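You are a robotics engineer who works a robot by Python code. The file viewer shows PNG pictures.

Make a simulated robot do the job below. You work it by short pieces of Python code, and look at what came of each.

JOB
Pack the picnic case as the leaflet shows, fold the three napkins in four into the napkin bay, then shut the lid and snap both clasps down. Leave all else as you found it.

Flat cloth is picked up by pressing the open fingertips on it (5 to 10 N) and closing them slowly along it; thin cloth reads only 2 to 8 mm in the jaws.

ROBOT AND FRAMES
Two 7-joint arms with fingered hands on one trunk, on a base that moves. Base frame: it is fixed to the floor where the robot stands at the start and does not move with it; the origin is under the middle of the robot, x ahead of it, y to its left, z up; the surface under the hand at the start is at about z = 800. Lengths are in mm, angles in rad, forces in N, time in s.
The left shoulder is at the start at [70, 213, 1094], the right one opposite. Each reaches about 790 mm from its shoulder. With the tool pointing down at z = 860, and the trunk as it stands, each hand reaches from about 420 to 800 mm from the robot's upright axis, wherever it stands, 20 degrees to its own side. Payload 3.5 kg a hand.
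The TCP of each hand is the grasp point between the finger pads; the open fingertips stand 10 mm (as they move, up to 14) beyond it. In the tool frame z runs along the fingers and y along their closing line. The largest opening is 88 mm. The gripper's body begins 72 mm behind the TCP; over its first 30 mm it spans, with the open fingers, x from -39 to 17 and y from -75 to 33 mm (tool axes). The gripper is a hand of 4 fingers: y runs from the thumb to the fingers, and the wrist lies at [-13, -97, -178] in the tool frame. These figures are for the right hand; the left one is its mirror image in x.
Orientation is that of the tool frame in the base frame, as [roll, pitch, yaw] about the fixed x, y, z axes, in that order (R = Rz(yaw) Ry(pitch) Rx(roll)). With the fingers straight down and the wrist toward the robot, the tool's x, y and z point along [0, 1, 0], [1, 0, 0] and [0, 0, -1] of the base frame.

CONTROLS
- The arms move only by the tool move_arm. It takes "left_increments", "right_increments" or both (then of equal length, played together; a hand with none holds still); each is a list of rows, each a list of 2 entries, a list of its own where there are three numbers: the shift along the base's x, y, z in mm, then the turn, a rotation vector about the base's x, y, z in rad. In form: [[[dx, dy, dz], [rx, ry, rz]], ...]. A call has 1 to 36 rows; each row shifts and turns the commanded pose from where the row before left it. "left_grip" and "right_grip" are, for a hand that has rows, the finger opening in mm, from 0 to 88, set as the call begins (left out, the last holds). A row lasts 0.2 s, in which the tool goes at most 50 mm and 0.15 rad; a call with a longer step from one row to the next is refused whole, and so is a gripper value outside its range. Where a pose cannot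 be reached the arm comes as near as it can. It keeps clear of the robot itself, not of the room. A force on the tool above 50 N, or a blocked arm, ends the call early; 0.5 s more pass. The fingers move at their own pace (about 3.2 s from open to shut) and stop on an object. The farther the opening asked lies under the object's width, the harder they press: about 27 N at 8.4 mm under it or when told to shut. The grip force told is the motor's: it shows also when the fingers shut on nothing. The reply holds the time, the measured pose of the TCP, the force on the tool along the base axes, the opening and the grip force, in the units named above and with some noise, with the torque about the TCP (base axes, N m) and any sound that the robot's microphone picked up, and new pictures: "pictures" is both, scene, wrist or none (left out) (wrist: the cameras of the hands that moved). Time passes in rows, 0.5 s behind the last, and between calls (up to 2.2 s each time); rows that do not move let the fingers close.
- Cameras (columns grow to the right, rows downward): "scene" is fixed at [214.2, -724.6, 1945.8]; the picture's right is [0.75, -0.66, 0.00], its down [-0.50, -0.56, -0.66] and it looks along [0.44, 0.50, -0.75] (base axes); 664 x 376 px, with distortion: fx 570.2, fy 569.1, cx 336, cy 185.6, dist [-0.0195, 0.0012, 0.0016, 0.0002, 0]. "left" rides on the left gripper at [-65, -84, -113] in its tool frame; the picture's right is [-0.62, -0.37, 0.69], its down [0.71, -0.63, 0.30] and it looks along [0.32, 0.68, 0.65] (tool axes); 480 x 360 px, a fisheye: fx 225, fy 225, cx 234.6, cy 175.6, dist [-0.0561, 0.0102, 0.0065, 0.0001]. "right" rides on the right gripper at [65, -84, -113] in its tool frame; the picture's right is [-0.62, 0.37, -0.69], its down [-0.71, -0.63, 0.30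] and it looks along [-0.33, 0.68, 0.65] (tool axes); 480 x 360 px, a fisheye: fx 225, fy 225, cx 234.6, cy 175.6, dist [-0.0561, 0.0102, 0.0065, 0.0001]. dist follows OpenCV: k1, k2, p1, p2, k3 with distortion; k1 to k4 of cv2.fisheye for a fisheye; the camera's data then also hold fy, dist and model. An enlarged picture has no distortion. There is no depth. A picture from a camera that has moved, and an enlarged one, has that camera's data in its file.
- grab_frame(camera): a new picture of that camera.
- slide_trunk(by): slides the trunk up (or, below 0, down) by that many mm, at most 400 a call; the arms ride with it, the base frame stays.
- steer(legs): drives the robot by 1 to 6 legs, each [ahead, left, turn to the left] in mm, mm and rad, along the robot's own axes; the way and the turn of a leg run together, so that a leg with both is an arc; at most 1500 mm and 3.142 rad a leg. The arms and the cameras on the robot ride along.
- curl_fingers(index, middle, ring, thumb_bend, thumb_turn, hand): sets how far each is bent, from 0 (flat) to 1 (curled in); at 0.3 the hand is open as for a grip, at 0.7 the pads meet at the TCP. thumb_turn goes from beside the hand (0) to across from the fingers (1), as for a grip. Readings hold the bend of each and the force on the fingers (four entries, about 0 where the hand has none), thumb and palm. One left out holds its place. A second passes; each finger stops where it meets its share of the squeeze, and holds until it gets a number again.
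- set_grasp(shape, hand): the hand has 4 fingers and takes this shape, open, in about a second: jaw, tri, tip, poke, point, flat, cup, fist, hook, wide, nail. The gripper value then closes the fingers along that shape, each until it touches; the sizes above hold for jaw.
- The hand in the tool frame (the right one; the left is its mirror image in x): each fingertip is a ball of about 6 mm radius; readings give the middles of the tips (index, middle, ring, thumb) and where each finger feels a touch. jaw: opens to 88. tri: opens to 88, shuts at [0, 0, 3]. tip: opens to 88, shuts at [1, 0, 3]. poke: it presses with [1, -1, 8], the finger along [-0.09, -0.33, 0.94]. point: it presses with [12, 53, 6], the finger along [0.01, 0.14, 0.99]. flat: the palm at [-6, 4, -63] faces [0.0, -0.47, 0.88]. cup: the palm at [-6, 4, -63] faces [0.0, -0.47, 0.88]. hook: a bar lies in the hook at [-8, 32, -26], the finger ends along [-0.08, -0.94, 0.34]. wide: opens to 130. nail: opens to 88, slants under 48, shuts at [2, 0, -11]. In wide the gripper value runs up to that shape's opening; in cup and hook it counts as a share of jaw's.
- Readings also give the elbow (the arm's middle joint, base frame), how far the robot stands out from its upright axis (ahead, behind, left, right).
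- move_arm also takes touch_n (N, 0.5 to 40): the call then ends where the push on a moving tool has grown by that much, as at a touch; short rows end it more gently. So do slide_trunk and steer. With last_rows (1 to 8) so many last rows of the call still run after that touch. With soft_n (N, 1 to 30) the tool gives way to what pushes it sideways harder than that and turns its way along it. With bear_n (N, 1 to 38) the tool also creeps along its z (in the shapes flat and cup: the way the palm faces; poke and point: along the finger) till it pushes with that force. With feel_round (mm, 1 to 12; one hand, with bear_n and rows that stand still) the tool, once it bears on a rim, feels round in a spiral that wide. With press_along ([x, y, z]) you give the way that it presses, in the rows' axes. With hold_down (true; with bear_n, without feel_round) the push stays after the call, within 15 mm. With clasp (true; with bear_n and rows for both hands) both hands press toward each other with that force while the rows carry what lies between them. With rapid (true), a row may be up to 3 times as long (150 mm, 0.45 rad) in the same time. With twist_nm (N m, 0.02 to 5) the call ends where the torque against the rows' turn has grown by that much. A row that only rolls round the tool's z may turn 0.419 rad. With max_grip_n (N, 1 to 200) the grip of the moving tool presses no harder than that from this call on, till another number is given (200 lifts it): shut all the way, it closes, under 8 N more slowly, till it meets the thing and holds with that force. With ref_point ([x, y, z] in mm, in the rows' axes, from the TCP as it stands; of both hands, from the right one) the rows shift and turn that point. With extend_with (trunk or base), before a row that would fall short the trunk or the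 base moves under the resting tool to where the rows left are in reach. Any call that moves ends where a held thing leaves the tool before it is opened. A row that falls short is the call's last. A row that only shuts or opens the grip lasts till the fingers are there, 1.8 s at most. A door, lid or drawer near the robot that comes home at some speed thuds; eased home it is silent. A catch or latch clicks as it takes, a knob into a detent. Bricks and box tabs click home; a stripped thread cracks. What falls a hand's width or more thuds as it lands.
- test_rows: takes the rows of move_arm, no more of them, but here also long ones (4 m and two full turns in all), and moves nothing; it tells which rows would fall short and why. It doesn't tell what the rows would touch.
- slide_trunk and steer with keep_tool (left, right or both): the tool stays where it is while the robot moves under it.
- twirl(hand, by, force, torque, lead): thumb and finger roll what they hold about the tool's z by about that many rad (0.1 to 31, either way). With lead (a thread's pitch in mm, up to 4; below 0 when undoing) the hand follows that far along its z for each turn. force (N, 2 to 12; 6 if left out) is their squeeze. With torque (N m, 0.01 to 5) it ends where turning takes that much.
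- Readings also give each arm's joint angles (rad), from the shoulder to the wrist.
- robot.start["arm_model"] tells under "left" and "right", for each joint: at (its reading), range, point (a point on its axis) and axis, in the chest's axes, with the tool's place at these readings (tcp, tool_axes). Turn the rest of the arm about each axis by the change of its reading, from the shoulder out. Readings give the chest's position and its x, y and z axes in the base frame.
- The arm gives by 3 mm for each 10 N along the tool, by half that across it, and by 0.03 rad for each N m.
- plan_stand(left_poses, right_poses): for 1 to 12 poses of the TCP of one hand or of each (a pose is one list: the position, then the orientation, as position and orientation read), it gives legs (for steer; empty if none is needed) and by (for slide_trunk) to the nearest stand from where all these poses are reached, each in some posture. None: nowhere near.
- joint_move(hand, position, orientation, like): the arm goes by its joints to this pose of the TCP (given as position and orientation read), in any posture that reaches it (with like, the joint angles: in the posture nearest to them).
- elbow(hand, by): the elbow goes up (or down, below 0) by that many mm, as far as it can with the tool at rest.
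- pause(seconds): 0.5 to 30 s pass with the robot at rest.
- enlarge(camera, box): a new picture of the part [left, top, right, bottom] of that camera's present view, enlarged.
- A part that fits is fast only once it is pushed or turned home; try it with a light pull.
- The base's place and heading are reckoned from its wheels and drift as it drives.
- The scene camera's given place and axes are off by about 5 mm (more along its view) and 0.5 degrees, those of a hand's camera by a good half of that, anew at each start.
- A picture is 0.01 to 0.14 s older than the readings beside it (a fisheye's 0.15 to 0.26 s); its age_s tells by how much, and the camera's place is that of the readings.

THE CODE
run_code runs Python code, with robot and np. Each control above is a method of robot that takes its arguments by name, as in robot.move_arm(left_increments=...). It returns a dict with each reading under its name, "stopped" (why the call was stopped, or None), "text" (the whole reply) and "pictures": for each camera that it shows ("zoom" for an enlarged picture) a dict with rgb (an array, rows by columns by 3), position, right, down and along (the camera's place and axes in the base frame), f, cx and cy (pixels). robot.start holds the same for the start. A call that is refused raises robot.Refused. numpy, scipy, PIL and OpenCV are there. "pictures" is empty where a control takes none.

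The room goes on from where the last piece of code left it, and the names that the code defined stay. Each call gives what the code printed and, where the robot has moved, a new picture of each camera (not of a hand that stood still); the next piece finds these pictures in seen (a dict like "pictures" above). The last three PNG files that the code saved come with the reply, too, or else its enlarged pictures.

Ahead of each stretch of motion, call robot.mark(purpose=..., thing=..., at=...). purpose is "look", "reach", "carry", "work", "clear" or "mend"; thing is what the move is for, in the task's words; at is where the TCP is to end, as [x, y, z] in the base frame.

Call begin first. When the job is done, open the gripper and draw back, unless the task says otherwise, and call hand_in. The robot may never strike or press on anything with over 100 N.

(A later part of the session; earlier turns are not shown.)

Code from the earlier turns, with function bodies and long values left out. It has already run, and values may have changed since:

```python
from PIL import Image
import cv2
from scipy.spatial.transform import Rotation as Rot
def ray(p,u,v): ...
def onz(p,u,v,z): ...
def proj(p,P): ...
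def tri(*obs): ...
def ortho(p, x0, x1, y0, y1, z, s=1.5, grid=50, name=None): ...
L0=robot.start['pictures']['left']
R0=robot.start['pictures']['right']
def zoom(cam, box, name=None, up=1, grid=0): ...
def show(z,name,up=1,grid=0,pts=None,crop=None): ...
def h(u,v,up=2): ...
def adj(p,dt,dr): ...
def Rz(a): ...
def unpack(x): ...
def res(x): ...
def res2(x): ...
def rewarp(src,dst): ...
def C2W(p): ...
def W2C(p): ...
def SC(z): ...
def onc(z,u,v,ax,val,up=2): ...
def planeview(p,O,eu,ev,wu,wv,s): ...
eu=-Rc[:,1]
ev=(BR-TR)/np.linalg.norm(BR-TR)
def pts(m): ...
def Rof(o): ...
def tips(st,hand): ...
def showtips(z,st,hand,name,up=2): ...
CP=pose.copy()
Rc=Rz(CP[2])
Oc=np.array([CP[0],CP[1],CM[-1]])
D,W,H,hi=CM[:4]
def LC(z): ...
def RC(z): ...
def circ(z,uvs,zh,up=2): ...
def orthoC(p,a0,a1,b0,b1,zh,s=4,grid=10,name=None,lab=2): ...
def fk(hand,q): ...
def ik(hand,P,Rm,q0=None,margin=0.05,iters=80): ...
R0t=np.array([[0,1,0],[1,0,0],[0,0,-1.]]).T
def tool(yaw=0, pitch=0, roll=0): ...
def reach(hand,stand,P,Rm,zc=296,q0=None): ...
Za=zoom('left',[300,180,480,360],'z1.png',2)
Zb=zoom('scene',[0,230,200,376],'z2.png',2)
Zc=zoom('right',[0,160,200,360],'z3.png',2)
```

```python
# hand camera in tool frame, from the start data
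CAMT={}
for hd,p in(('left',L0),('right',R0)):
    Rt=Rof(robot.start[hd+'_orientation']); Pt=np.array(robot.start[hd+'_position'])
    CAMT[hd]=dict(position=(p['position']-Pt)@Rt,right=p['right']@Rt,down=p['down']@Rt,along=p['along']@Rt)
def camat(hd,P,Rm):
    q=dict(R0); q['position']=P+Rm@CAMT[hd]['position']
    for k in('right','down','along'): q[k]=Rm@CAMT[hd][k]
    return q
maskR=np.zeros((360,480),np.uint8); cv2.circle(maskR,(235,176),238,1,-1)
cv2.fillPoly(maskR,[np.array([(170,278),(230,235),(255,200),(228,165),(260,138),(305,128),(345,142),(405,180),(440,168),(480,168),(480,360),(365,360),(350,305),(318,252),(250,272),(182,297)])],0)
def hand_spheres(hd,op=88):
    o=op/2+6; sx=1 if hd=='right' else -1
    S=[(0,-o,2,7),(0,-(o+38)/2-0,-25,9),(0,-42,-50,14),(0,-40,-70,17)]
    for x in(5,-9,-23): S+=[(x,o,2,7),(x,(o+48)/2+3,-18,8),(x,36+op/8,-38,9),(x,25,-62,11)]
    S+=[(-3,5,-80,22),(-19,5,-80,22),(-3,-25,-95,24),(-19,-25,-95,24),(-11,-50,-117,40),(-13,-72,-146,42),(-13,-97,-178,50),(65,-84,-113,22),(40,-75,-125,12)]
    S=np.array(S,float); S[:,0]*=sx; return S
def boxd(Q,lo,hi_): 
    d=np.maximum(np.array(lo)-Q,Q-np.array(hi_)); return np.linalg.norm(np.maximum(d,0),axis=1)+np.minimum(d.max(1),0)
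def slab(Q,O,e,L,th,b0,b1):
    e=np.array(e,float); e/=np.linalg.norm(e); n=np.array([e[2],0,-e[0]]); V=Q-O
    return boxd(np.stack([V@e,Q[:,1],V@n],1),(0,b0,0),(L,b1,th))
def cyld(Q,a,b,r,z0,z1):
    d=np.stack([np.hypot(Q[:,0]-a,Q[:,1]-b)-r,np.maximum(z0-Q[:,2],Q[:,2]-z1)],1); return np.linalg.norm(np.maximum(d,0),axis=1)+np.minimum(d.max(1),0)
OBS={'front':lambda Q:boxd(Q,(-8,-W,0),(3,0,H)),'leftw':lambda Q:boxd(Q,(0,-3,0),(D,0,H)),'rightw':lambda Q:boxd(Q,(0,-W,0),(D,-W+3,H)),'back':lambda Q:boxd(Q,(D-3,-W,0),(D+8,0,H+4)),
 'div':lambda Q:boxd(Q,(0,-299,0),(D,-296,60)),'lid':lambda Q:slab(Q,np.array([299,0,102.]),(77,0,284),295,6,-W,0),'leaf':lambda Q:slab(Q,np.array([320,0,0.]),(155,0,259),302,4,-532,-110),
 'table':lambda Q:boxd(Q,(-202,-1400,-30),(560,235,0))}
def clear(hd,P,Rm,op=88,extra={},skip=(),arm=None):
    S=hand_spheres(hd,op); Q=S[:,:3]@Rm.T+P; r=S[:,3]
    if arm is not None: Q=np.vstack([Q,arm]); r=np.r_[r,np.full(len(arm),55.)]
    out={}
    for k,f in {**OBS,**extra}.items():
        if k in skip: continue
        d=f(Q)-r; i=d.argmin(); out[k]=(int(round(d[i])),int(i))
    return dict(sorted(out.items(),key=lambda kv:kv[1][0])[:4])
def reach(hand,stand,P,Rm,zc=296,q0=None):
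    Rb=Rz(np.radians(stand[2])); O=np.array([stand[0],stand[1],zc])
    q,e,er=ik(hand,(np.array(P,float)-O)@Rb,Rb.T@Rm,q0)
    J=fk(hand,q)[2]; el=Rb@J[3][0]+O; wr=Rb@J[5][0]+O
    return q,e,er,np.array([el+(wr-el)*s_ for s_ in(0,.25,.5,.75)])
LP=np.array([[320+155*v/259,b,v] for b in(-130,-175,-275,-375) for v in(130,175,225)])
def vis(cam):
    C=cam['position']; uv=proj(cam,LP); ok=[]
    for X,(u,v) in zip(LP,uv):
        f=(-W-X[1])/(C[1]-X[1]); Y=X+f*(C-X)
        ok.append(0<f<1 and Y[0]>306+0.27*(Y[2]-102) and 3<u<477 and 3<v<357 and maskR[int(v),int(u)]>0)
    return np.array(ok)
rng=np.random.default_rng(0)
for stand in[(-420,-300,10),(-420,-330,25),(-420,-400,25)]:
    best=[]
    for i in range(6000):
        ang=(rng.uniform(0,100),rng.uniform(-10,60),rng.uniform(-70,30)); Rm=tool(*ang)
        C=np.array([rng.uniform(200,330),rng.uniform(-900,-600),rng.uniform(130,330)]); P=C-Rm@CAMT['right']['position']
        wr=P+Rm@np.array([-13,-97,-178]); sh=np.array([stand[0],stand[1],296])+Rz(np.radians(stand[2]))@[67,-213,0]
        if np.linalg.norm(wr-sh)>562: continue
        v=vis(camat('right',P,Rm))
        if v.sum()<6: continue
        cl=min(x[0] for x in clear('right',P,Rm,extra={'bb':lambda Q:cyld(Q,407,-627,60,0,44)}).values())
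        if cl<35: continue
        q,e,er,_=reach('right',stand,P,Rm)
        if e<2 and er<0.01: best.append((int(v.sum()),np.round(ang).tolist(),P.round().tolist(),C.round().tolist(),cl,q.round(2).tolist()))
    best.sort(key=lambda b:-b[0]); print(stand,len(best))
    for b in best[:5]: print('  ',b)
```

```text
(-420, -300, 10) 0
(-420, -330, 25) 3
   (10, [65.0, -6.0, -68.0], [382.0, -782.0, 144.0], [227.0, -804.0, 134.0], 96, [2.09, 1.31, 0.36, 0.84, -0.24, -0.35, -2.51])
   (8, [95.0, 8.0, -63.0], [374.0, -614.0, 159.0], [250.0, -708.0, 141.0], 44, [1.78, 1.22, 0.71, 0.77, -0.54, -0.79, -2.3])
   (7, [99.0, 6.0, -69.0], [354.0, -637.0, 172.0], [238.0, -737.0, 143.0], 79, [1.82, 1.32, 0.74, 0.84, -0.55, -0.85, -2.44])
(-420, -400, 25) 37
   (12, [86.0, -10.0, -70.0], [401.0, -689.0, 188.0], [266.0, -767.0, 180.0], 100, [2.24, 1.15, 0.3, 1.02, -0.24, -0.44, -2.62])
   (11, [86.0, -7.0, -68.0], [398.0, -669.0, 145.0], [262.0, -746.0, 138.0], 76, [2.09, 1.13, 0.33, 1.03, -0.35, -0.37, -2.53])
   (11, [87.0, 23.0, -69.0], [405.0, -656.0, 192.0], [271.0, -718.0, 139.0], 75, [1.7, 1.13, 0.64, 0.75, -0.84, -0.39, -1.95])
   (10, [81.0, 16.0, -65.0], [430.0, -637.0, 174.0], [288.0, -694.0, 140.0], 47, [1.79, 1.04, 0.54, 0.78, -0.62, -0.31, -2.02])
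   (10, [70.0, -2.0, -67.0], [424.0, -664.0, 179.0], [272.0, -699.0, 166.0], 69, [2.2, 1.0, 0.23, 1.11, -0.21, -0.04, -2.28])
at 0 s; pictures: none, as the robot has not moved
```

```python
def rim(c,yaw,zh,r=55): 
    return np.array([c[0]-r*np.cos(np.radians(yaw)),c[1]-r*np.sin(np.radians(yaw)),zh])
cups={'cupR':lambda Q:cyld(Q,228,-54,34,0,83),'cupY':lambda Q:cyld(Q,228,-149,34,0,83),'cupB':lambda Q:cyld(Q,228,-245,34,0,83)}
def rep(n,hd,stand,P,ang,op=88,zc=296,q0=None,extra={}):
    Rm=tool(*ang); q,e,er,arm=reach(hd,stand,P,Rm,zc,q0)
    print('  ',n,ang,'err',round(e),round(er,2),np.round(q,2).tolist(),clear(hd,np.array(P,float),Rm,op,extra,arm=arm)); return q
for stand in [(-440,-220,0),(-420,-240,0)]:
  for zc in (296,356):
    print(stand,zc)
    for ang in[(-45,0,0),(-70,0,0),(-90,0,0)]: rep('redcup','left',stand,(-105,-44,62),ang,zc=zc)
    rep('bluecup','left',stand,(-26,108,62),(-20,0,0),zc=zc)
    rep('yelcup','right',stand,(-115,-698,62),(0,0,0),zc=zc)
    rep('redwell','left',stand,(228,-54,65),(-20,0,0),76,zc=zc)
    rep('bluewell','left',stand,(228,-245,65),(-30,0,0),76,zc=zc)
    rep('yelwell','right',stand,(228,-149,65),(30,0,0),76,zc=zc)
    rep('redbowl','right',stand,rim((38,-603),10,35),(10,22,0),30,zc=zc)
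    for y in(75,90): rep('bwell R','right',stand,rim((88,-79),y,40),(y,22,0),20,zc=zc,extra=cups)
    for y in(60,75,90): rep('bwell L','left',stand,rim((88,-79),y,46),(y,22,0),20,zc=zc,extra=cups)
    rep('yelbowl','left',stand,rim((381,115),10,35),(10,22,0),30,zc=zc)
    rep('blubowl','right',stand,rim((407,-627),-10,35),(-10,22,0),30,zc=zc)
```

```text
.35, 0.67, 1.6, 1.42, -0.11, 1.17] {'front': (1, 20), 'table': (31, 0), 'div': (46, 23), 'leftw': (82, 13)}
   bwell L (75, 22, 0) err 40 0.18 [2.01, -0.35, 0.62, 1.45, 1.42, -0.3, 1.19] {'front': (15, 20), 'table': (31, 0), 'div': (45, 23), 'cupB': (75, 23)}
   bwell L (90, 22, 0) err 59 0.24 [1.98, -0.35, 0.55, 1.32, 1.42, -0.49, 1.25] {'table': (31, 0), 'cupB': (33, 23), 'front': (44, 20), 'div': (51, 23)}
   yelbowl (10, 22, 0) err 0 0.0 [1.65, 0.39, 0.63, 0.75, 0.22, 0.13, -0.62] {'leftw': (2, 23), 'table': (18, 0), 'back': (46, 23), 'lid': (60, 23)}
   blubowl (-10, 22, 0) err 18 0.01 [1.38, 0.3, 0.35, 0.08, -0.0, -0.28, -0.34] {'table': (18, 0), 'rightw': (25, 23), 'back': (38, 23), 'lid': (48, 23)}
(-440, -220, 0) 356
   redcup (-45, 0, 0) err 6 0.01 [1.57, 1.31, 1.22, 2.46, 0.68, 0.41, -1.46] {'front': (36, 13), 'table': (53, 0), 'leftw': (71, 14), 'div': (216, 5)}
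   redcup (-70, 0, 0) err 0 0.0 [2.15, 1.14, 0.54, 2.35, 0.42, 0.03, -1.81] {'front': (50, 13), 'table': (53, 0), 'leftw': (83, 17), 'div': (214, 9)}
   redcup (-90, 0, 0) err 0 0.0 [2.15, 1.02, 0.53, 2.23, 0.41, -0.25, -2.05] {'table': (53, 0), 'front': (65, 14), 'leftw': (83, 19), 'div': (209, 13)}
   bluecup (-20, 0, 0) err 0 0.0 [2.48, 1.49, 0.34, 2.15, 0.62, 0.25, -1.44] {'table': (53, 0), 'leftw': (78, 5), 'front': (79, 6), 'back': (268, 9)}
   yelcup (0, 0, 0) err 0 0.0 [2.53, 2.26, 0.99, 2.03, 1.36, 0.33, -1.78] {'table': (53, 0), 'front': (205, 5), 'rightw': (207, 5), 'div': (383, 23)}
   redwell (-20, 0, 0) err 0 0.0 [1.8, 0.33, 0.68, 1.12, 0.34, -0.14, -0.85] {'back': (-6, 13), 'lid': (11, 14), 'leftw': (28, 2), 'table': (56, 0)}
   bluewell (-30, 0, 0) err 0 0.0 [1.68, -0.13, 0.72, 0.75, 0.4, -0.28, -0.77] {'back': (-6, 13), 'lid': (11, 14), 'div': (18, 4), 'table': (56, 0)}
   yelwell (30, 0, 0) err 0 0.0 [1.6, -0.3, 0.65, 0.49, 0.42, -0.39, -0.73] {'back': (-6, 13), 'lid': (11, 14), 'table': (56, 0), 'leaf': (62, 12)}
   redbowl (10, 22, 0) err 0 0.0 [2.48, 2.2, 0.48, 2.03, 0.48, 0.23, -2.09] {'table': (18, 0), 'front': (108, 6), 'rightw': (108, 6), 'back': (289, 5)}
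   bwell R (75, 22, 0) err 0 0.0 [1.62, 0.23, 0.79, 1.43, -0.23, -0.13, -1.48] {'front': (0, 23), 'table': (25, 0), 'div': (56, 21), 'cupY': (88, 14)}
   bwell R (90, 22, 0) err 0 0.0 [1.55, 0.15, 0.81, 1.12, -0.26, -0.56, -1.55] {'front': (5, 23), 'table': (25, 0), 'div': (46, 23), 'cupB': (67, 20)}
   bwell L (60, 22, 0) err 26 0.12 [1.84, -0.35, 0.62, 1.48, 1.42, 0.0, 1.18] {'front': (1, 20), 'table': (31, 0), 'div': (46, 23), 'leftw': (82, 13)}
   bwell L (75, 22, 0) err 42 0.19 [1.82, -0.35, 0.59, 1.33, 1.42, -0.19, 1.21] {'front': (15, 20), 'table': (31, 0), 'div': (45, 23), 'cupB': (75, 23)}
   bwell L (90, 22, 0) err 59 0.25 [1.81, -0.35, 0.53, 1.2, 1.42, -0.4, 1.26] {'table': (31, 0), 'cupB': (33, 23), 'front': (44, 20), 'div': (51, 23)}
   yelbowl (10, 22, 0) err 0 0.0 [1.44, 0.31, 0.63, 0.5, 0.13, 0.08, -0.6] {'leftw': (2, 23), 'table': (18, 0), 'back': (46, 23), 'lid': (60, 23)}
   blubowl (-10, 22, 0) err 34 0.02 [1.29, 0.3, 0.5, 0.12, -0.0, -0.17, -0.46] {'table': (18, 0), 'rightw': (25, 23), 'back': (38, 23), 'lid': (48, 23)}
(-420, -240, 0) 296
   redcup (-45, 0, 0) err 31 0.07 [0.71, 1.34, 2.52, 2.46, 1.14, 0.11, -1.38] {'front': (36, 13), 'table': (53, 0), 'leftw': (71, 14), 'div': (216, 5)}
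   redcup (-70, 0, 0) err 2 0.01 [2.27, 1.4, 0.8, 2.46, 0.8, -0.13, -1.73] {'front': (50, 13), 'table': (53, 0), 'leftw': (83, 17), 'div': (214, 9)}
   redcup (-90, 0, 0) err 0 0.0 [2.44, 1.2, 0.52, 2.35, 0.65, -0.38, -2.0] {'table': (53, 0), 'front': (65, 14), 'leftw': (83, 19), 'div': (209, 13)}
   bluecup (-20, 0, 0) err 0 0.0 [2.88, 1.83, 0.48, 2.21, 1.25, 0.18, -1.45] {'table': (53, 0), 'leftw': (78, 5), 'front': (79, 6), 'back': (268, 9)}
   yelcup (0, 0, 0) err 0 0.0 [2.26, 2.16, 1.29, 2.23, 1.39, 0.17, -1.51] {'table': (53, 0), 'front': (205, 5), 'rightw': (207, 5), 'div': (383, 23)}
   redwell (-20, 0, 0) err 0 0.0 [1.99, 0.44, 0.69, 1.32, 0.42, -0.15, -0.86] {'back': (-6, 13), 'lid': (11, 14), 'leftw': (28, 2), 'table': (56, 0)}
   bluewell (-30, 0, 0) err 0 0.0 [1.89, 0.01, 0.78, 1.07, 0.46, -0.21, -0.74] {'back': (-6, 13), 'lid': (11, 14), 'div': (18, 4), 'table': (56, 0)}
   yelwell (30, 0, 0) err 0 0.0 [1.81, -0.26, 0.74, 0.75, 0.5, -0.33, -0.65] {'back': (-6, 13), 'lid': (11, 14), 'table': (56, 0), 'leaf': (62, 12)}
   redbowl (10, 22, 0) err 0 0.0 [2.56, 2.34, 0.74, 2.24, 0.87, 0.33, -1.94] {'table': (18, 0), 'front': (108, 6), 'rightw': (108, 6), 'back': (289, 5)}
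   bwell R (75, 22, 0) err 0 0.0 [1.77, 0.24, 0.85, 1.61, -0.14, -0.05, -1.4] {'front': (0, 23), 'table': (25, 0), 'div': (56, 21), 'cupY': (88, 14)}
   bwell R (90, 22, 0) err 0 0.0 [1.71, 0.19, 0.85, 1.33, -0.19, -0.47, -1.5] {'front': (5, 23), 'table': (25, 0), 'div': (46, 23), 'cupB': (67, 20)}
   bwell L (60, 22, 0) err 17 0.08 [2.07, -0.35, 0.67, 1.71, 1.42, -0.12, 1.26] {'front': (1, 20), 'table': (31, 0), 'div': (46, 23), 'leftw': (82, 13)}
   bwell L (75, 22, 0) err 32 0.14 [2.04, -0.35, 0.62, 1.54, 1.42, -0.31, 1.26] {'front': (15, 20), 'table': (31, 0), 'div': (45, 23), 'cupB': (75, 23)}
   bwell L (90, 22, 0) err 48 0.2 [2.0, -0.35, 0.54, 1.39, 1.42, -0.5, 1.29] {'table': (31, 0), 'cupB': (33, 23), 'front': (44, 20), 'div': (51, 23)}
   yelbowl (10, 22, 0) err 0 0.0 [1.71, 0.49, 0.62, 0.92, 0.19, 0.2, -0.65] {'leftw': (2, 23), 'table': (18, 0), 'back': (46, 23), 'lid': (60, 23)}
   blubowl (-10, 22, 0) err 0 0.0 [1.55, 0.4, 0.64, 0.49, 0.14, -0.05, -0.67] {'table': (18, 0), 'rightw': (25, 23), 'back': (38, 23), 'lid': (48, 23)}
(-420, -240, 0) 356
   redcup (-45, 0, 0) err 15 0.03 [1.3, 1.44, 1.49, 2.46, 0.7, 0.33, -1.58] {'front': (36, 13), 'table': (53, 0), 'leftw': (71, 14), 'div': (216, 5)}
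   redcup (-70, 0, 0) err 0 0.0 [2.23, 1.29, 0.49, 2.4, 0.52, 0.01, -1.89] {'front': (50, 13), 'table': (53, 0), 'leftw': (83, 17), 'div': (214, 9)}
   redcup (-90, 0, 0) err 0 0.0 [2.21, 1.13, 0.48, 2.28, 0.49, -0.25, -2.13] {'table': (53, 0), 'front': (65, 14), 'leftw': (83, 19), 'div': (209, 13)}
   bluecup (-20, 0, 0) err 0 0.0 [2.65, 1.8, 0.41, 2.16, 0.94, 0.26, -1.59] {'table': (53, 0), 'leftw': (78, 5), 'front': (79, 6), 'back': (268, 9)}
   yelcup (0, 0, 0) err 0 0.0 [2.45, 2.32, 1.05, 2.15, 1.36, 0.32, -1.73] {'table': (53, 0), 'front': (205, 5), 'rightw': (207, 5), 'div': (383, 23)}
   redwell (-20, 0, 0) err 0 0.0 [1.85, 0.42, 0.67, 1.26, 0.33, -0.08, -0.88] {'back': (-6, 13), 'lid': (11, 14), 'leftw': (28, 2), 'table': (56, 0)}
   bluewell (-30, 0, 0) err 0 0.0 [1.76, -0.01, 0.74, 1.01, 0.39, -0.15, -0.76] {'back': (-6, 13), 'lid': (11, 14), 'div': (18, 4), 'table': (56, 0)}
   yelwell (30, 0, 0) err 0 0.0 [1.66, -0.29, 0.7, 0.65, 0.45, -0.29, -0.68] {'back': (-6, 13), 'lid': (11, 14), 'table': (56, 0), 'leaf': (62, 12)}
   redbowl (10, 22, 0) err 0 0.0 [2.43, 2.28, 0.51, 2.13, 0.5, 0.28, -2.12] {'table': (18, 0), 'front': (108, 6), 'rightw': (108, 6), 'back': (289, 5)}
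   bwell R (75, 22, 0) err 0 0.0 [1.63, 0.2, 0.8, 1.49, -0.22, -0.05, -1.47] {'front': (0, 23), 'table': (25, 0), 'div': (56, 21), 'cupY': (88, 14)}
   bwell R (90, 22, 0) err 0 0.0 [1.57, 0.14, 0.81, 1.2, -0.24, -0.48, -1.55] {'front': (5, 23), 'table': (25, 0), 'div': (46, 23), 'cupB': (67, 20)}
   bwell L (60, 22, 0) err 21 0.1 [1.87, -0.35, 0.61, 1.6, 1.42, -0.01, 1.28] {'front': (1, 20), 'table': (31, 0), 'div': (46, 23), 'leftw': (82, 13)}
   bwell L (75, 22, 0) err 34 0.15 [1.85, -0.35, 0.57, 1.42, 1.42, -0.21, 1.28] {'front': (15, 20), 'table': (31, 0), 'div': (45, 23), 'cupB': (75, 23)}
   bwell L (90, 22, 0) err 49 0.21 [1.82, -0.35, 0.52, 1.28, 1.42, -0.42, 1.31] {'table': (31, 0), 'cupB': (33, 23), 'front': (44, 20), 'div': (51, 23)}
   yelbowl (10, 22, 0) err 0 0.0 [1.53, 0.43, 0.61, 0.74, 0.1, 0.19, -0.63] {'leftw': (2, 23), 'table': (18, 0), 'back': (46, 23), 'lid': (60, 23)}
   blubowl (-10, 22, 0) err 10 0.0 [1.26, 0.27, 0.44, 0.08, 0.0, -0.19, -0.39] {'table': (18, 0), 'rightw': (25, 23), 'back': (38, 23), 'lid': (48, 23)}
at 0 s; pictures: none, as the robot has not moved
```

```python
for stand in[(-425,-400,28),(-425,-470,28),(-425,-540,28)]:
    best=[]; Rh=tool(stand[2]); sh=np.array([stand[0],stand[1],296])+Rz(np.radians(stand[2]))@[67,-213,0]
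    for i in range(25000):
        ang=(rng.uniform(20,100),rng.uniform(-20,50),rng.uniform(-70,0)); Rm=tool(*ang)
        C=np.array([rng.uniform(180,330),rng.uniform(-980,-620),rng.uniform(130,300)]); P=C-Rm@CAMT['right']['position']
        wr=P+Rm@np.array([-13,-97,-178])
        if not 500<np.linalg.norm(wr-sh)<555: continue
        v=vis(camat('right',P,Rm))
        if v.sum()<11: continue
        cl=min(x[0] for x in clear('right',P,Rm,extra={'bb':lambda Q:cyld(Q,407,-627,60,0,44)}).values())
        if cl<50: continue
        best.append((round(Rot.from_matrix(Rm@Rh.T).magnitude(),2),int(v.sum()),np.round(ang).tolist(),P.round().tolist(),C.round().tolist(),cl))
    best.sort(key=lambda b:b[0]); print(stand,len(best))
    for b in best[:4]:
        q,e,er,_=reach('right',stand,b[3],tool(*b[2])); print('  ',b,round(e),q.round(2).tolist())
```

```text
(-425, -400, 28) 17
   (1.37, 12, [82.0, 12.0, -65.0], [420.0, -658.0, 161.0], [279.0, -718.0, 131.0], 67) 0 [1.83, 1.16, 0.53, 0.8, -0.59, -0.39, -2.13]
   (1.37, 11, [74.0, -6.0, -63.0], [420.0, -680.0, 179.0], [271.0, -726.0, 183.0], 86) 0 [2.27, 1.1, 0.25, 1.03, -0.1, -0.27, -2.39]
   (1.38, 11, [67.0, -19.0, -62.0], [420.0, -703.0, 172.0], [267.0, -727.0, 195.0], 100) 0 [2.28, 0.97, 0.15, 1.02, 0.1, -0.19, -2.37]
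   (1.4, 11, [85.0, 11.0, -65.0], [380.0, -726.0, 194.0], [243.0, -796.0, 167.0], 145) 0 [2.18, 1.37, 0.46, 0.9, -0.37, -0.66, -2.38]
(-425, -470, 28) 85
   (1.14, 11, [69.0, -7.0, -48.0], [389.0, -808.0, 104.0], [240.0, -837.0, 142.0], 82) 0 [2.13, 1.14, 0.28, 0.9, -0.01, -0.43, -2.26]
   (1.19, 11, [81.0, 38.0, -50.0], [402.0, -631.0, 168.0], [261.0, -690.0, 134.0], 55) 0 [1.71, 1.09, 0.62, 0.85, -0.81, -0.31, -1.64]
   (1.19, 11, [71.0, -19.0, -44.0], [406.0, -701.0, 122.0], [264.0, -725.0, 183.0], 50) 0 [2.1, 0.8, 0.24, 0.9, 0.21, -0.42, -2.11]
   (1.2, 11, [83.0, 11.0, -48.0], [389.0, -678.0, 119.0], [251.0, -750.0, 130.0], 69) 0 [1.97, 1.13, 0.46, 0.97, -0.34, -0.5, -2.09]
(-425, -540, 28) 298
   (0.87, 11, [71.0, 14.0, -27.0], [380.0, -727.0, 113.0], [242.0, -784.0, 161.0], 70) 0 [1.97, 1.05, 0.51, 0.9, -0.13, -0.62, -1.77]
   (0.92, 11, [67.0, 34.0, -30.0], [407.0, -684.0, 161.0], [260.0, -737.0, 168.0], 88) 0 [1.86, 1.05, 0.61, 0.9, -0.46, -0.41, -1.53]
   (0.97, 11, [74.0, 15.0, -36.0], [358.0, -834.0, 118.0], [216.0, -892.0, 149.0], 97) 0 [2.09, 1.28, 0.45, 0.9, -0.18, -0.71, -2.02]
   (1.0, 11, [74.0, 26.0, -39.0], [381.0, -768.0, 154.0], [236.0, -826.0, 160.0], 124) 0 [2.02, 1.23, 0.51, 0.97, -0.39, -0.55, -1.83]
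at 0 s; pictures: none, as the robot has not moved
```

```python
from scipy.spatial.transform import Slerp
ST=dict(robot.start)
def upd(r):
    for k,v in r.items():
        if k not in('pictures','text'): ST[k]=v
    return r
def posew(hd): return np.array(ST[hd+'_position'],float),Rof(ST[hd+'_orientation'])
def posec(hd): P,Rm=posew(hd); return W2C(P),Rc.T@Rm
def angs(Rm):
    M=Rm@R0t.T; y=M[:,0]; yaw=np.arctan2(y[1],y[0]); pit=np.arcsin(np.clip(y[2],-1,1))
    M2=(Rz(yaw)@R0t@Rot.from_euler('x',-pit).as_matrix()).T@Rm
    return np.degrees([yaw,pit,np.arctan2(M2[0,2],M2[0,0])])
def standc():
    x,y,th=ST['robot x, y, heading']; p=W2C([x,y,800]); return np.array([p[0],p[1],np.degrees(th-CP[2])])
def leg_to(a,b,hdg):
    s_=standc(); d=Rz(np.radians(s_[2]))[:2,:2].T@(np.array([a,b])-s_[:2]); th=np.radians(hdg-s_[2])
    V=np.eye(2) if abs(th)<1e-4 else np.array([[np.sin(th),-(1-np.cos(th))],[1-np.cos(th),np.sin(th)]])/th
    v=np.linalg.solve(V,d); return [float(v[0]),float(v[1]),float(th)]
def dense(hd,wps,blend=40,start=None):
    P0,R0_=start if start is not None else posec(hd)
    Ps=[P0]; Rs=[R0_]
    for w in wps:
        Ps.append(np.array(w[0],float)); o=w[1] if len(w)>1 else None
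        Rs.append(Rs[-1] if o is None else (np.array(o) if np.ndim(o)==2 else tool(*o)))
    Ps=np.array(Ps); n=len(Ps); sl=Slerp(np.arange(n),Rot.from_matrix(np.array(Rs)))
    L=np.maximum(np.linalg.norm(np.diff(Ps,axis=0),axis=1),1e-6)
    U=np.linspace(0,n-1,200*(n-1)+1); X=np.stack([np.interp(U,np.arange(n),Ps[:,k]) for k in range(3)],1)
    for i in range(1,n-1):
        b=wps[i-1][2] if len(wps[i-1])>2 else blend
        f0=min(b/L[i-1],.5); f1=min(b/L[i],.5)
        if b<=0: continue
        A=Ps[i]+(Ps[i-1]-Ps[i])*f0; B=Ps[i]+(Ps[i+1]-Ps[i])*f1; mk=(U>i-f0)&(U<i+f1)
        s_=np.where(U[mk]<i,.5*(U[mk]-i+f0)/f0,.5+.5*(U[mk]-i)/f1)[:,None]
        X[mk]=(1-s_)**2*A+2*s_*(1-s_)*Ps[i]+s_**2*B
    return X,sl(U)
def sample(X,Rr,v=42,w=0.13,N=None,ease=(1,1)):
    d=np.maximum(np.linalg.norm(np.diff(X,axis=0),axis=1)/v,(Rr[1:]*Rr[:-1].inv()).magnitude()/w)+1e-9
    S=np.r_[0,np.cumsum(d)]; T=S[-1]
    def prof(N):
        k=np.ones(N)
        if ease[0] and N>1: k[0]*=.55
        if ease[1] and N>2: k[-1]*=.4; k[-2]*=.75
        return k
    if N is None:
        N=1
        while prof(N).sum()<T: N+=1
    k=prof(N); s_=np.r_[0,np.cumsum(k)]/k.sum()*T
    idx=np.interp(s_,S,np.arange(len(S)))
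    Xs=np.stack([np.interp(idx,np.arange(len(S)),X[:,j]) for j in range(3)],1)
    return Xs,Slerp(np.arange(len(S)),Rr)(idx)
def torows(Xs,Rs):
    dp=np.diff(Xs,axis=0)@Rc.T; dr=(Rs[1:]*Rs[:-1].inv()).as_rotvec()@Rc.T
    return [[np.round(a,2).tolist(),np.round(b,4).tolist()] for a,b in zip(dp,dr)]
Z0=[[0,0,0],[0,0,0]]
def plan(left=None,right=None,v=42,w=0.13,blend=40,ease=(1,1)):
    Dn={hd:dense(hd,wp,blend) for hd,wp in(('left',left),('right',right)) if wp is not None}
    N=max(len(sample(*Dn[hd],v,w,ease=ease)[0])-1 for hd in Dn)
    return {hd:sample(*Dn[hd],v,w,N,ease) for hd in Dn}
def check(pl,op=88,extra={},skip=(),test=True):
    for hd,(Xs,Rs) in pl.items():
        q=np.array(ST[hd+'_joint angles']); worst={}; emax=0; zc=ST['chest position'][2]-Oc[2]
        for i in range(1,len(Xs)):
            q,e,er,arm=reach(hd,standc(),Xs[i],Rs[i].as_matrix(),zc,q); emax=max(emax,e)
            for k,(d_,j) in clear(hd,Xs[i],Rs[i].as_matrix(),op,extra,skip,arm).items():
                if k not in worst or d_<worst[k][0]: worst[k]=(d_,j,i)
        print(hd,'rows',len(Xs)-1,'ikerr',round(emax),q.round(2).tolist(),dict(sorted(worst.items(),key=lambda kv:kv[1][0])[:4]))
    if test: print(robot.test_rows(**{hd+'_increments':torows(*pl[hd]) for hd in pl})['text'])
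def brief(hds=('left','right')):
    for hd in hds:
        P,Rm=posec(hd); print(hd,'P',P,'ang',angs(Rm),'w',ST[hd+'_width'],'gf',ST[hd+'_gripper_force'],'F',np.array(ST[hd+'_wrist_force'])@Rc,'ff',ST[hd+'_finger forces'],'q',np.round(ST[hd+'_joint angles'],2).tolist())
    print('t',ST['t'],'stopped',ST['stopped'],'stand',standc(),'chest z',ST['chest position'][2])
KNOWN=('t:','left_','right_','trunk travel','robot x','stands out','chest ')
def extra_text(r):
    s_='\n'.join(l for l in r['text'].split('\n') if not l.startswith(KNOWN) or 'touch' in l)
    if s_.strip(): print('>>',s_)
def run(pl,still=0,quiet=False,**kw):
    a={hd+'_increments':torows(*pl[hd])+[Z0]*still for hd in pl}
    r=upd(robot.move_arm(**a,**kw)); extra_text(r)
    if not quiet: brief(list(pl))
    return r
def mark(purpose,thing,P): robot.mark(purpose=purpose,thing=thing,at=[float(x) for x in C2W(P).round()])
Rl=tool(78,18,-55); Pl=np.array([262,-730,160])-Rl@CAMT['right']['position']
print(Pl,vis(camat('right',Pl,Rl)).astype(int)); rep('look','right',(-425,-460,28),Pl,(78,18,-55))
leg=leg_to(-425,-460,28); print(leg)
mark('look','leaflet',Pl)
r=upd(robot.steer(legs=[leg])); extra_text(r); brief()
```

```text
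[ 407.8 -675.4  175.5] [0 1 1 0 1 1 1 1 1 1 1 1]
   look (78, 18, -55) err 0 0.0 [2.09, 1.16, 0.42, 1.04, -0.38, -0.34, -2.06] {'leaf': (89, 4), 'table': (139, 23), 'lid': (142, 6), 'back': (191, 6)}
[101.76576194069128, -254.70677128383176, 0.3043580496229203]
left P [ -93.2 -106.5  194.5] ang [27.5 -0.6  0.3] w 87.6 gf 0.1 F [-0.1 -0.2 -0.1] ff [0.1, 0.0, 0.0, 0.0, 0.0, 0.1] q [2.65, 0.57, 0.82, 2.25, 0.96, 0.01, -0.04]
right P [ 143.9 -462.   177.2] ang [27.3  0.3  0.1] w 87.6 gf 0.1 F [-0.3  0.2 -0.5] ff [0.0, 0.1, 0.0, 0.1, 0.0, 0.1] q [2.65, 0.8, 0.58, 2.08, 0.84, 0.04, -0.45]
t 2.4 stopped None stand [-422.  -463.1   27.8] chest z 1094.3
at 2 s; pictures: scene, right, left
```

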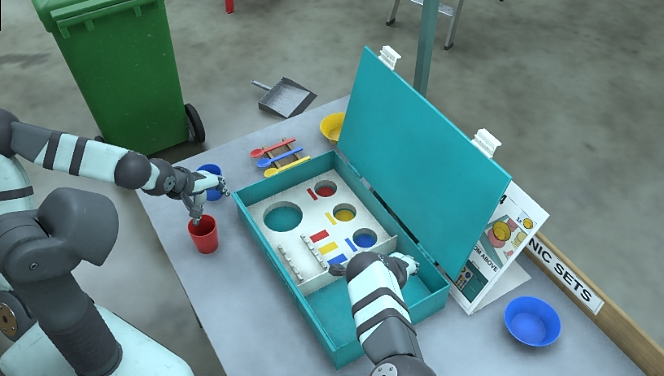

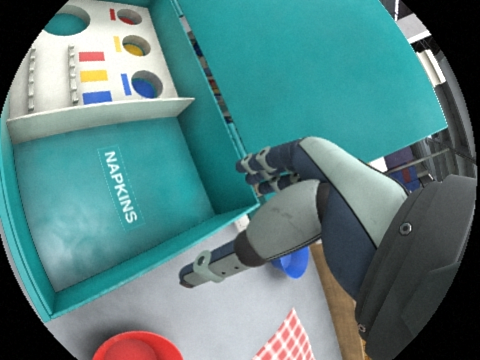

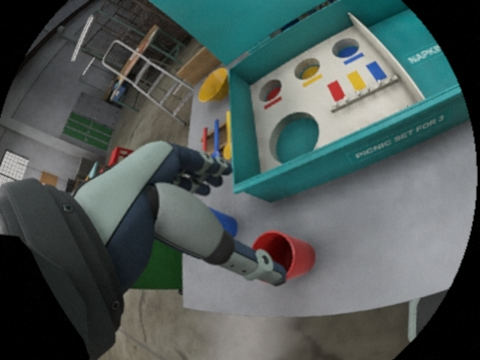

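```python
Zr6=zoom('right',[15,30,125,130],'z1.png',2)
Zr7=zoom('right',[55,35,100,115],'z2.png',2)
Zl6=zoom('left',[320,50,400,125],'z3.png',2)
Rr1=seen['right']; Ll1=seen['left']; ST1=dict(ST)
bb={'bb':lambda Q:cyld(Q,407,-627,60,0,44)}
Pl=np.array([412,-670,175.])
pl=plan(right=[((260,-650,185),(55,10,-28),90),(Pl,(78,18,-55))]); check(pl,extra=bb)
```

```text
right rows 11 ikerr 0 [2.06, 1.16, 0.49, 1.05, -0.34, -0.32, -2.09] {'rightw': (75, 0, 1), 'lid': (78, 12, 3), 'leaf': (83, 4, 10), 'back': (95, 12, 2)}
every row is in reach
right fingertips at the last pose, as now bent (base frame): [[939.0, -543.0, 984.0], [946.0, -549.0, 995.0], [949.0, -555.0, 1008.0], [904.0, -633.0, 958.0]]
at 2 s; pictures: scene, z1.png, z2.png, z3.png
```

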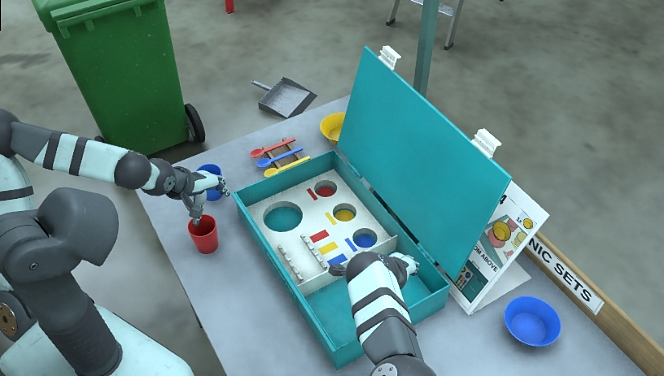

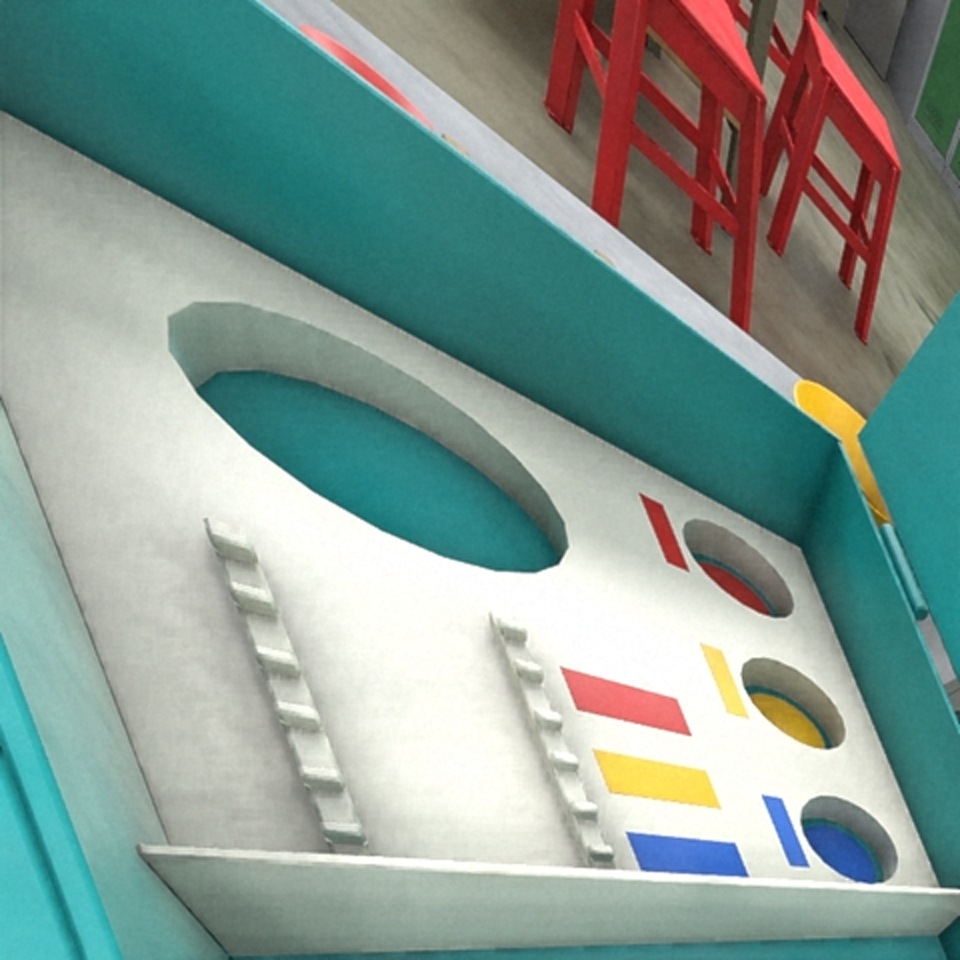

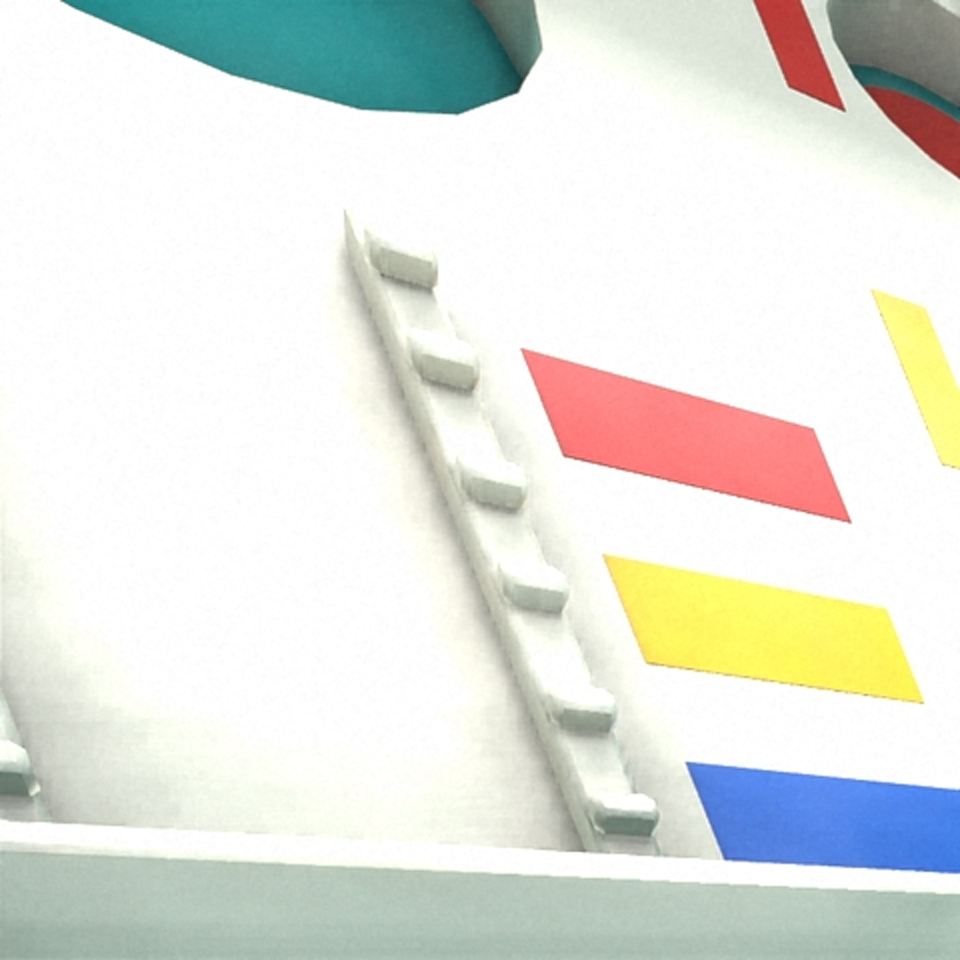

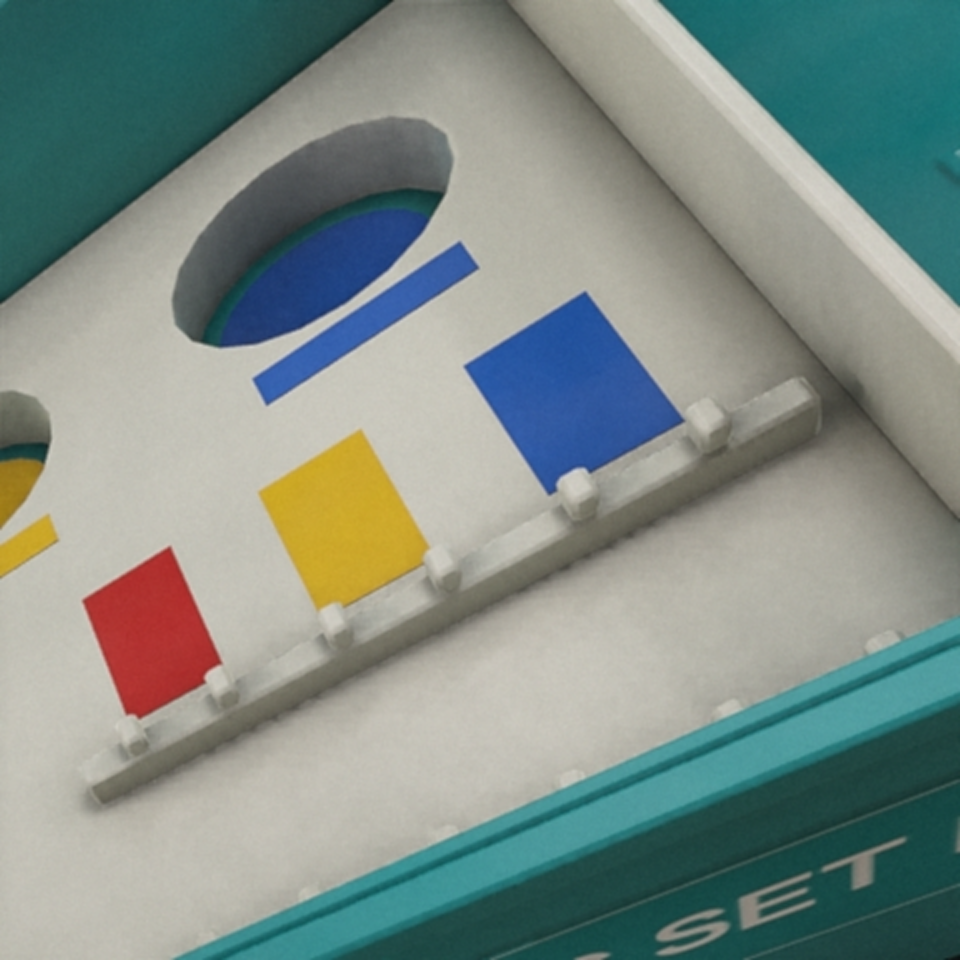

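```python
mark('look','leaflet',Pl)
r=run(pl,pictures='wrist')
p=robot.grab_frame(camera='right')['pictures']['right']
LC4=C2W([[322,-534,0],[477,-534,259],[477,-110,259],[322,-110,0]])
print(proj(p,LC4))
```

```text
>> right joints allow a turn about the tool's z of: [2.967, -4.014]
right P [ 410.1 -669.6  176.3] ang [ 78.   17.9 -55. ] w 87.6 gf 0.0 F [ 0.1  0.3 -0.6] ff [0.0, 0.1, 0.0, 0.0, 0.0, 0.0] q [2.07, 1.23, 0.62, 1.12, -0.2, -0.33, -2.22]
t 5.7 stopped None stand [-421.8 -463.3   27.8] chest z 1094.2
[[ 84.6   9. ]
 [291.7 148.2]
 [279.6  32.2]
 [194.9 -34.6]]
at 6 s; pictures: scene, right
```

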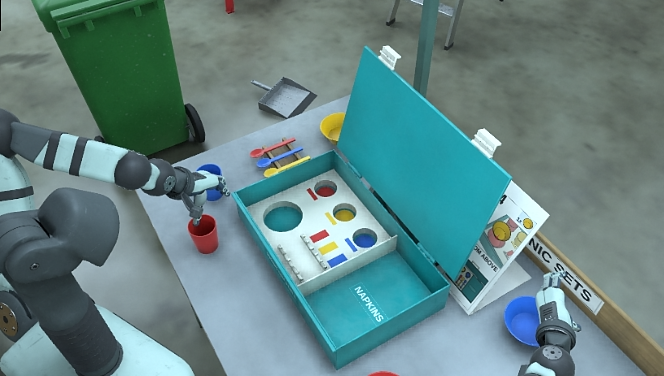

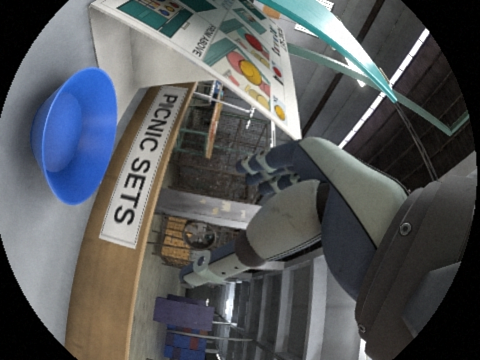

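```python
Zq=zoom('right',[150,0,305,60]); Zq2=zoom('right',[215,0,300,40]); Zq3=zoom('right',[225,20,295,75]); 
show(Zq,'z1.png',2)
TL=C2W([477,-100,259]); 
ims=[planeview(z_,TL-ev*20,eu,ev,460,330,2.6) for z_ in (Zq,Zq2,Zq3)]
Image.fromarray(ims[0]).save('z2.png')
m2=(ims[1].sum(2)>0)[...,None]; m3=(ims[2].sum(2)>0)[...,None]
Image.fromarray(np.where(m3,ims[2],np.where(m2,ims[1],ims[0]))).save('z3.png')
```

```text
at 6 s; pictures: z1.png, z2.png, z3.png
```

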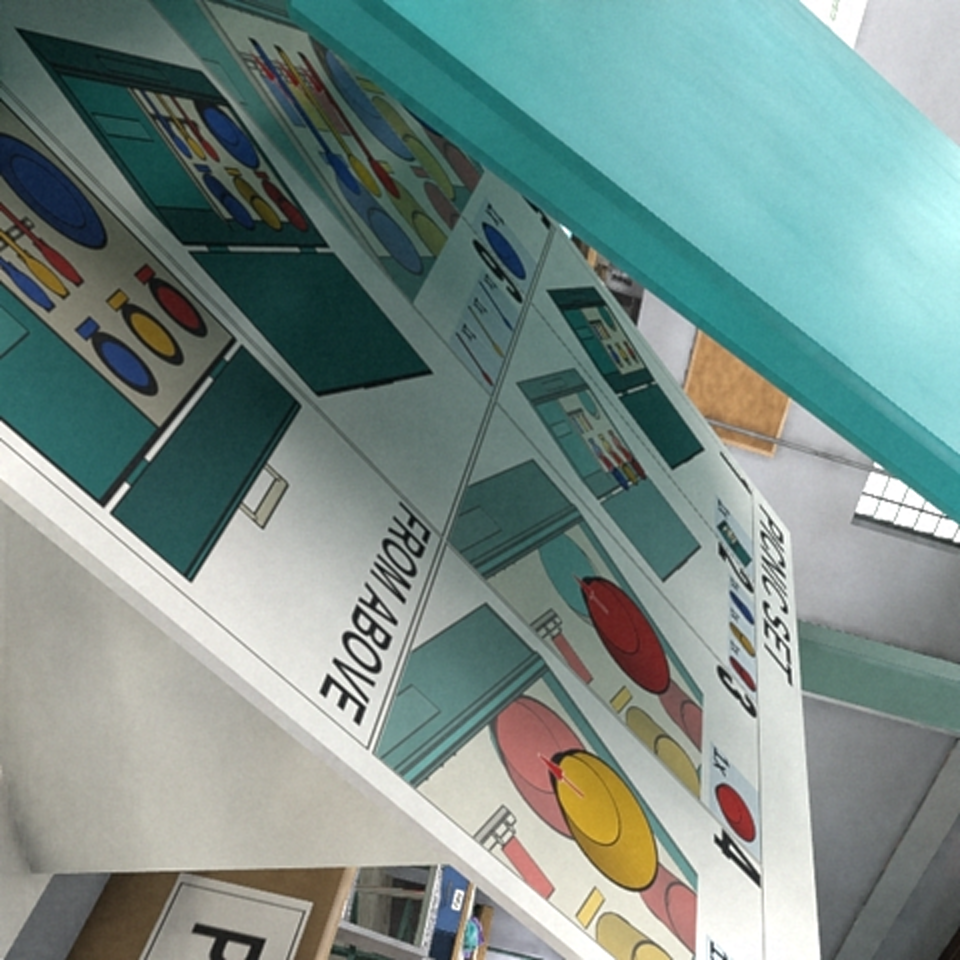

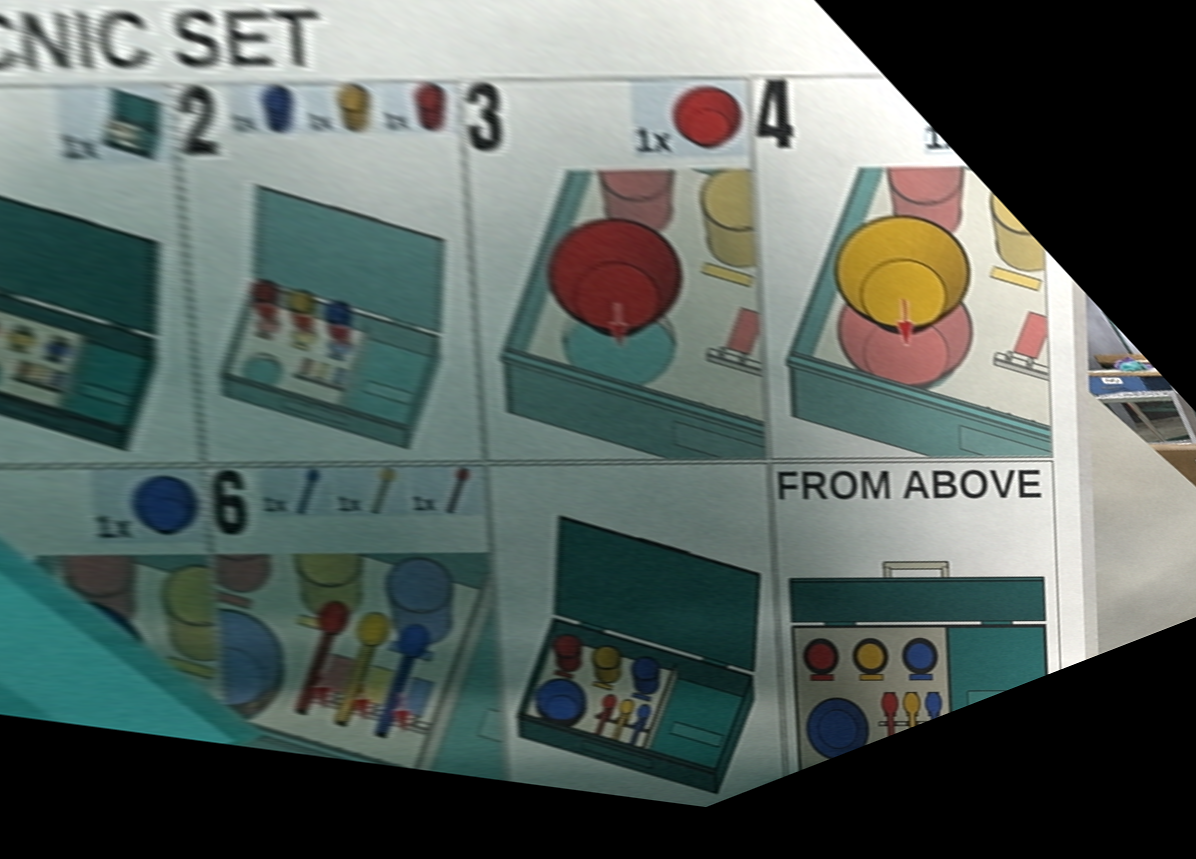

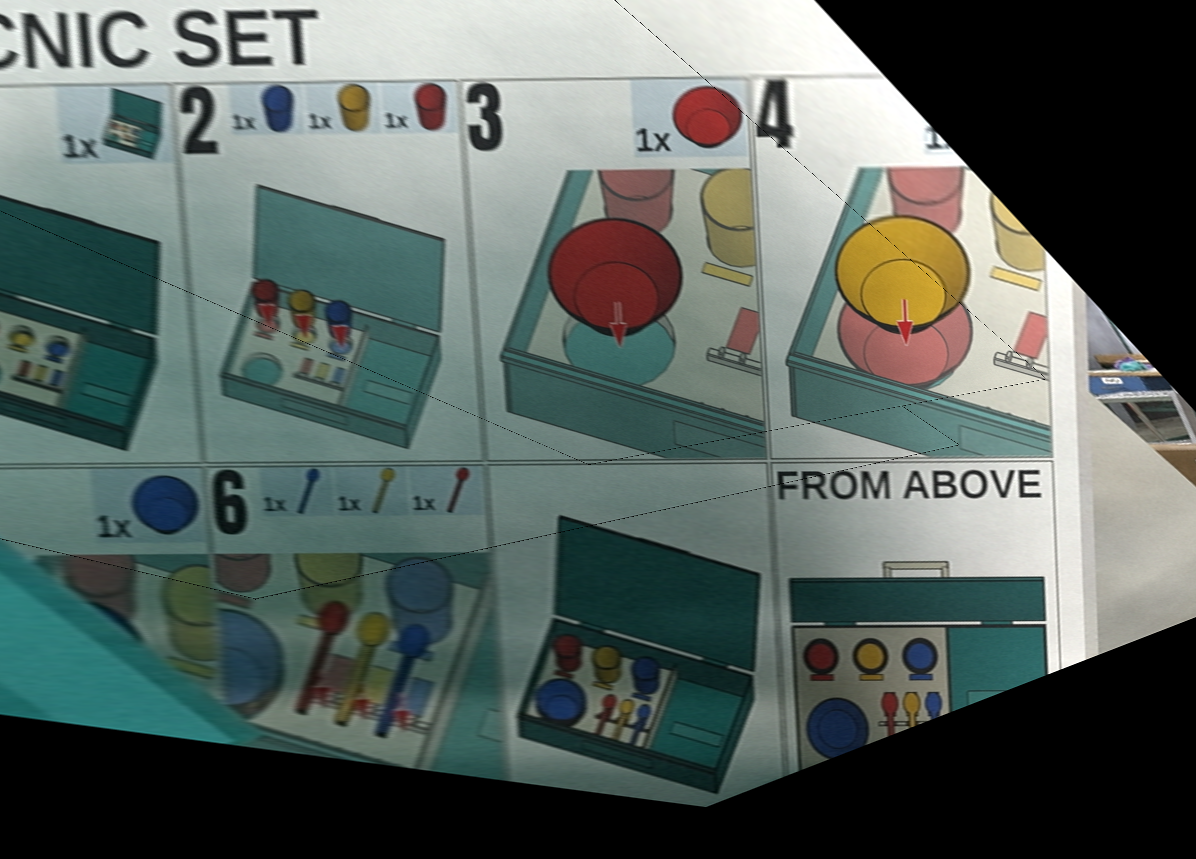

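```python
Zbb=zoom('right',[20,55,135,215])
SA=(-440,-225,0)
def ride(P,s0,s1):
    R0_=Rz(np.radians(s0[2])); R1=Rz(np.radians(s1[2]))
    return R1@(R0_.T@(np.array(P,float)-[s0[0],s0[1],0]))+[s1[0],s1[1],0]
Pa=ride((-108,-695,165),SA,standc()); print(Pa)
pl=plan(right=[(Pa,(28,0,0))]); check(pl,extra=bb,test=False)
mark('reach','yellow cup',(-108,-695,165))
r=run(pl)
r=upd(robot.steer(legs=[leg_to(*SA)])); extra_text(r); brief()
```

```text
[  90.8 -724.7  165. ]
right rows 11 ikerr 0 [1.76, 1.9, 1.91, 2.12, 1.42, -0.08, -1.33] {'leaf': (89, 4, 1), 'bb': (113, 0, 1), 'lid': (135, 6, 1), 'table': (146, 23, 1)}
>> right joints allow a turn about the tool's z of: [0.524, -0.873]
right P [  90.8 -724.7  164.5] ang [27.7  0.1  0.1] w 87.6 gf 0.0 F [-0.2  0.6 -0.4] ff [0.1, 0.0, 0.0, 0.0, 0.1, 0.1] q [1.85, 1.91, 1.87, 2.13, 1.46, -0.08, -1.33]
t 8.3 stopped None stand [-421.8 -463.3   27.8] chest z 1093.6
left P [ 14.6 -59.5 195.6] ang [ 0.  -0.5  0.4] w 87.6 gf 0.1 F [-0.  -0.4  0.2] ff [0.0, 0.0, 0.0, 0.0, 0.0, 0.1] q [2.65, 0.57, 0.81, 2.25, 0.96, 0.0, -0.04]
right P [-107.5 -693.2  164.2] ang [0.3 0.2 0.2] w 87.6 gf 0.0 F [-0.1  0.4 -0.4] ff [0.0, 0.0, 0.1, 0.1, 0.1, 0.0] q [1.85, 1.91, 1.87, 2.13, 1.46, -0.08, -1.33]
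t 10.2 stopped None stand [-437.4 -221.4    0.1] chest z 1093.7
at 10 s; pictures: scene, right, left, 047_zoom.png
```

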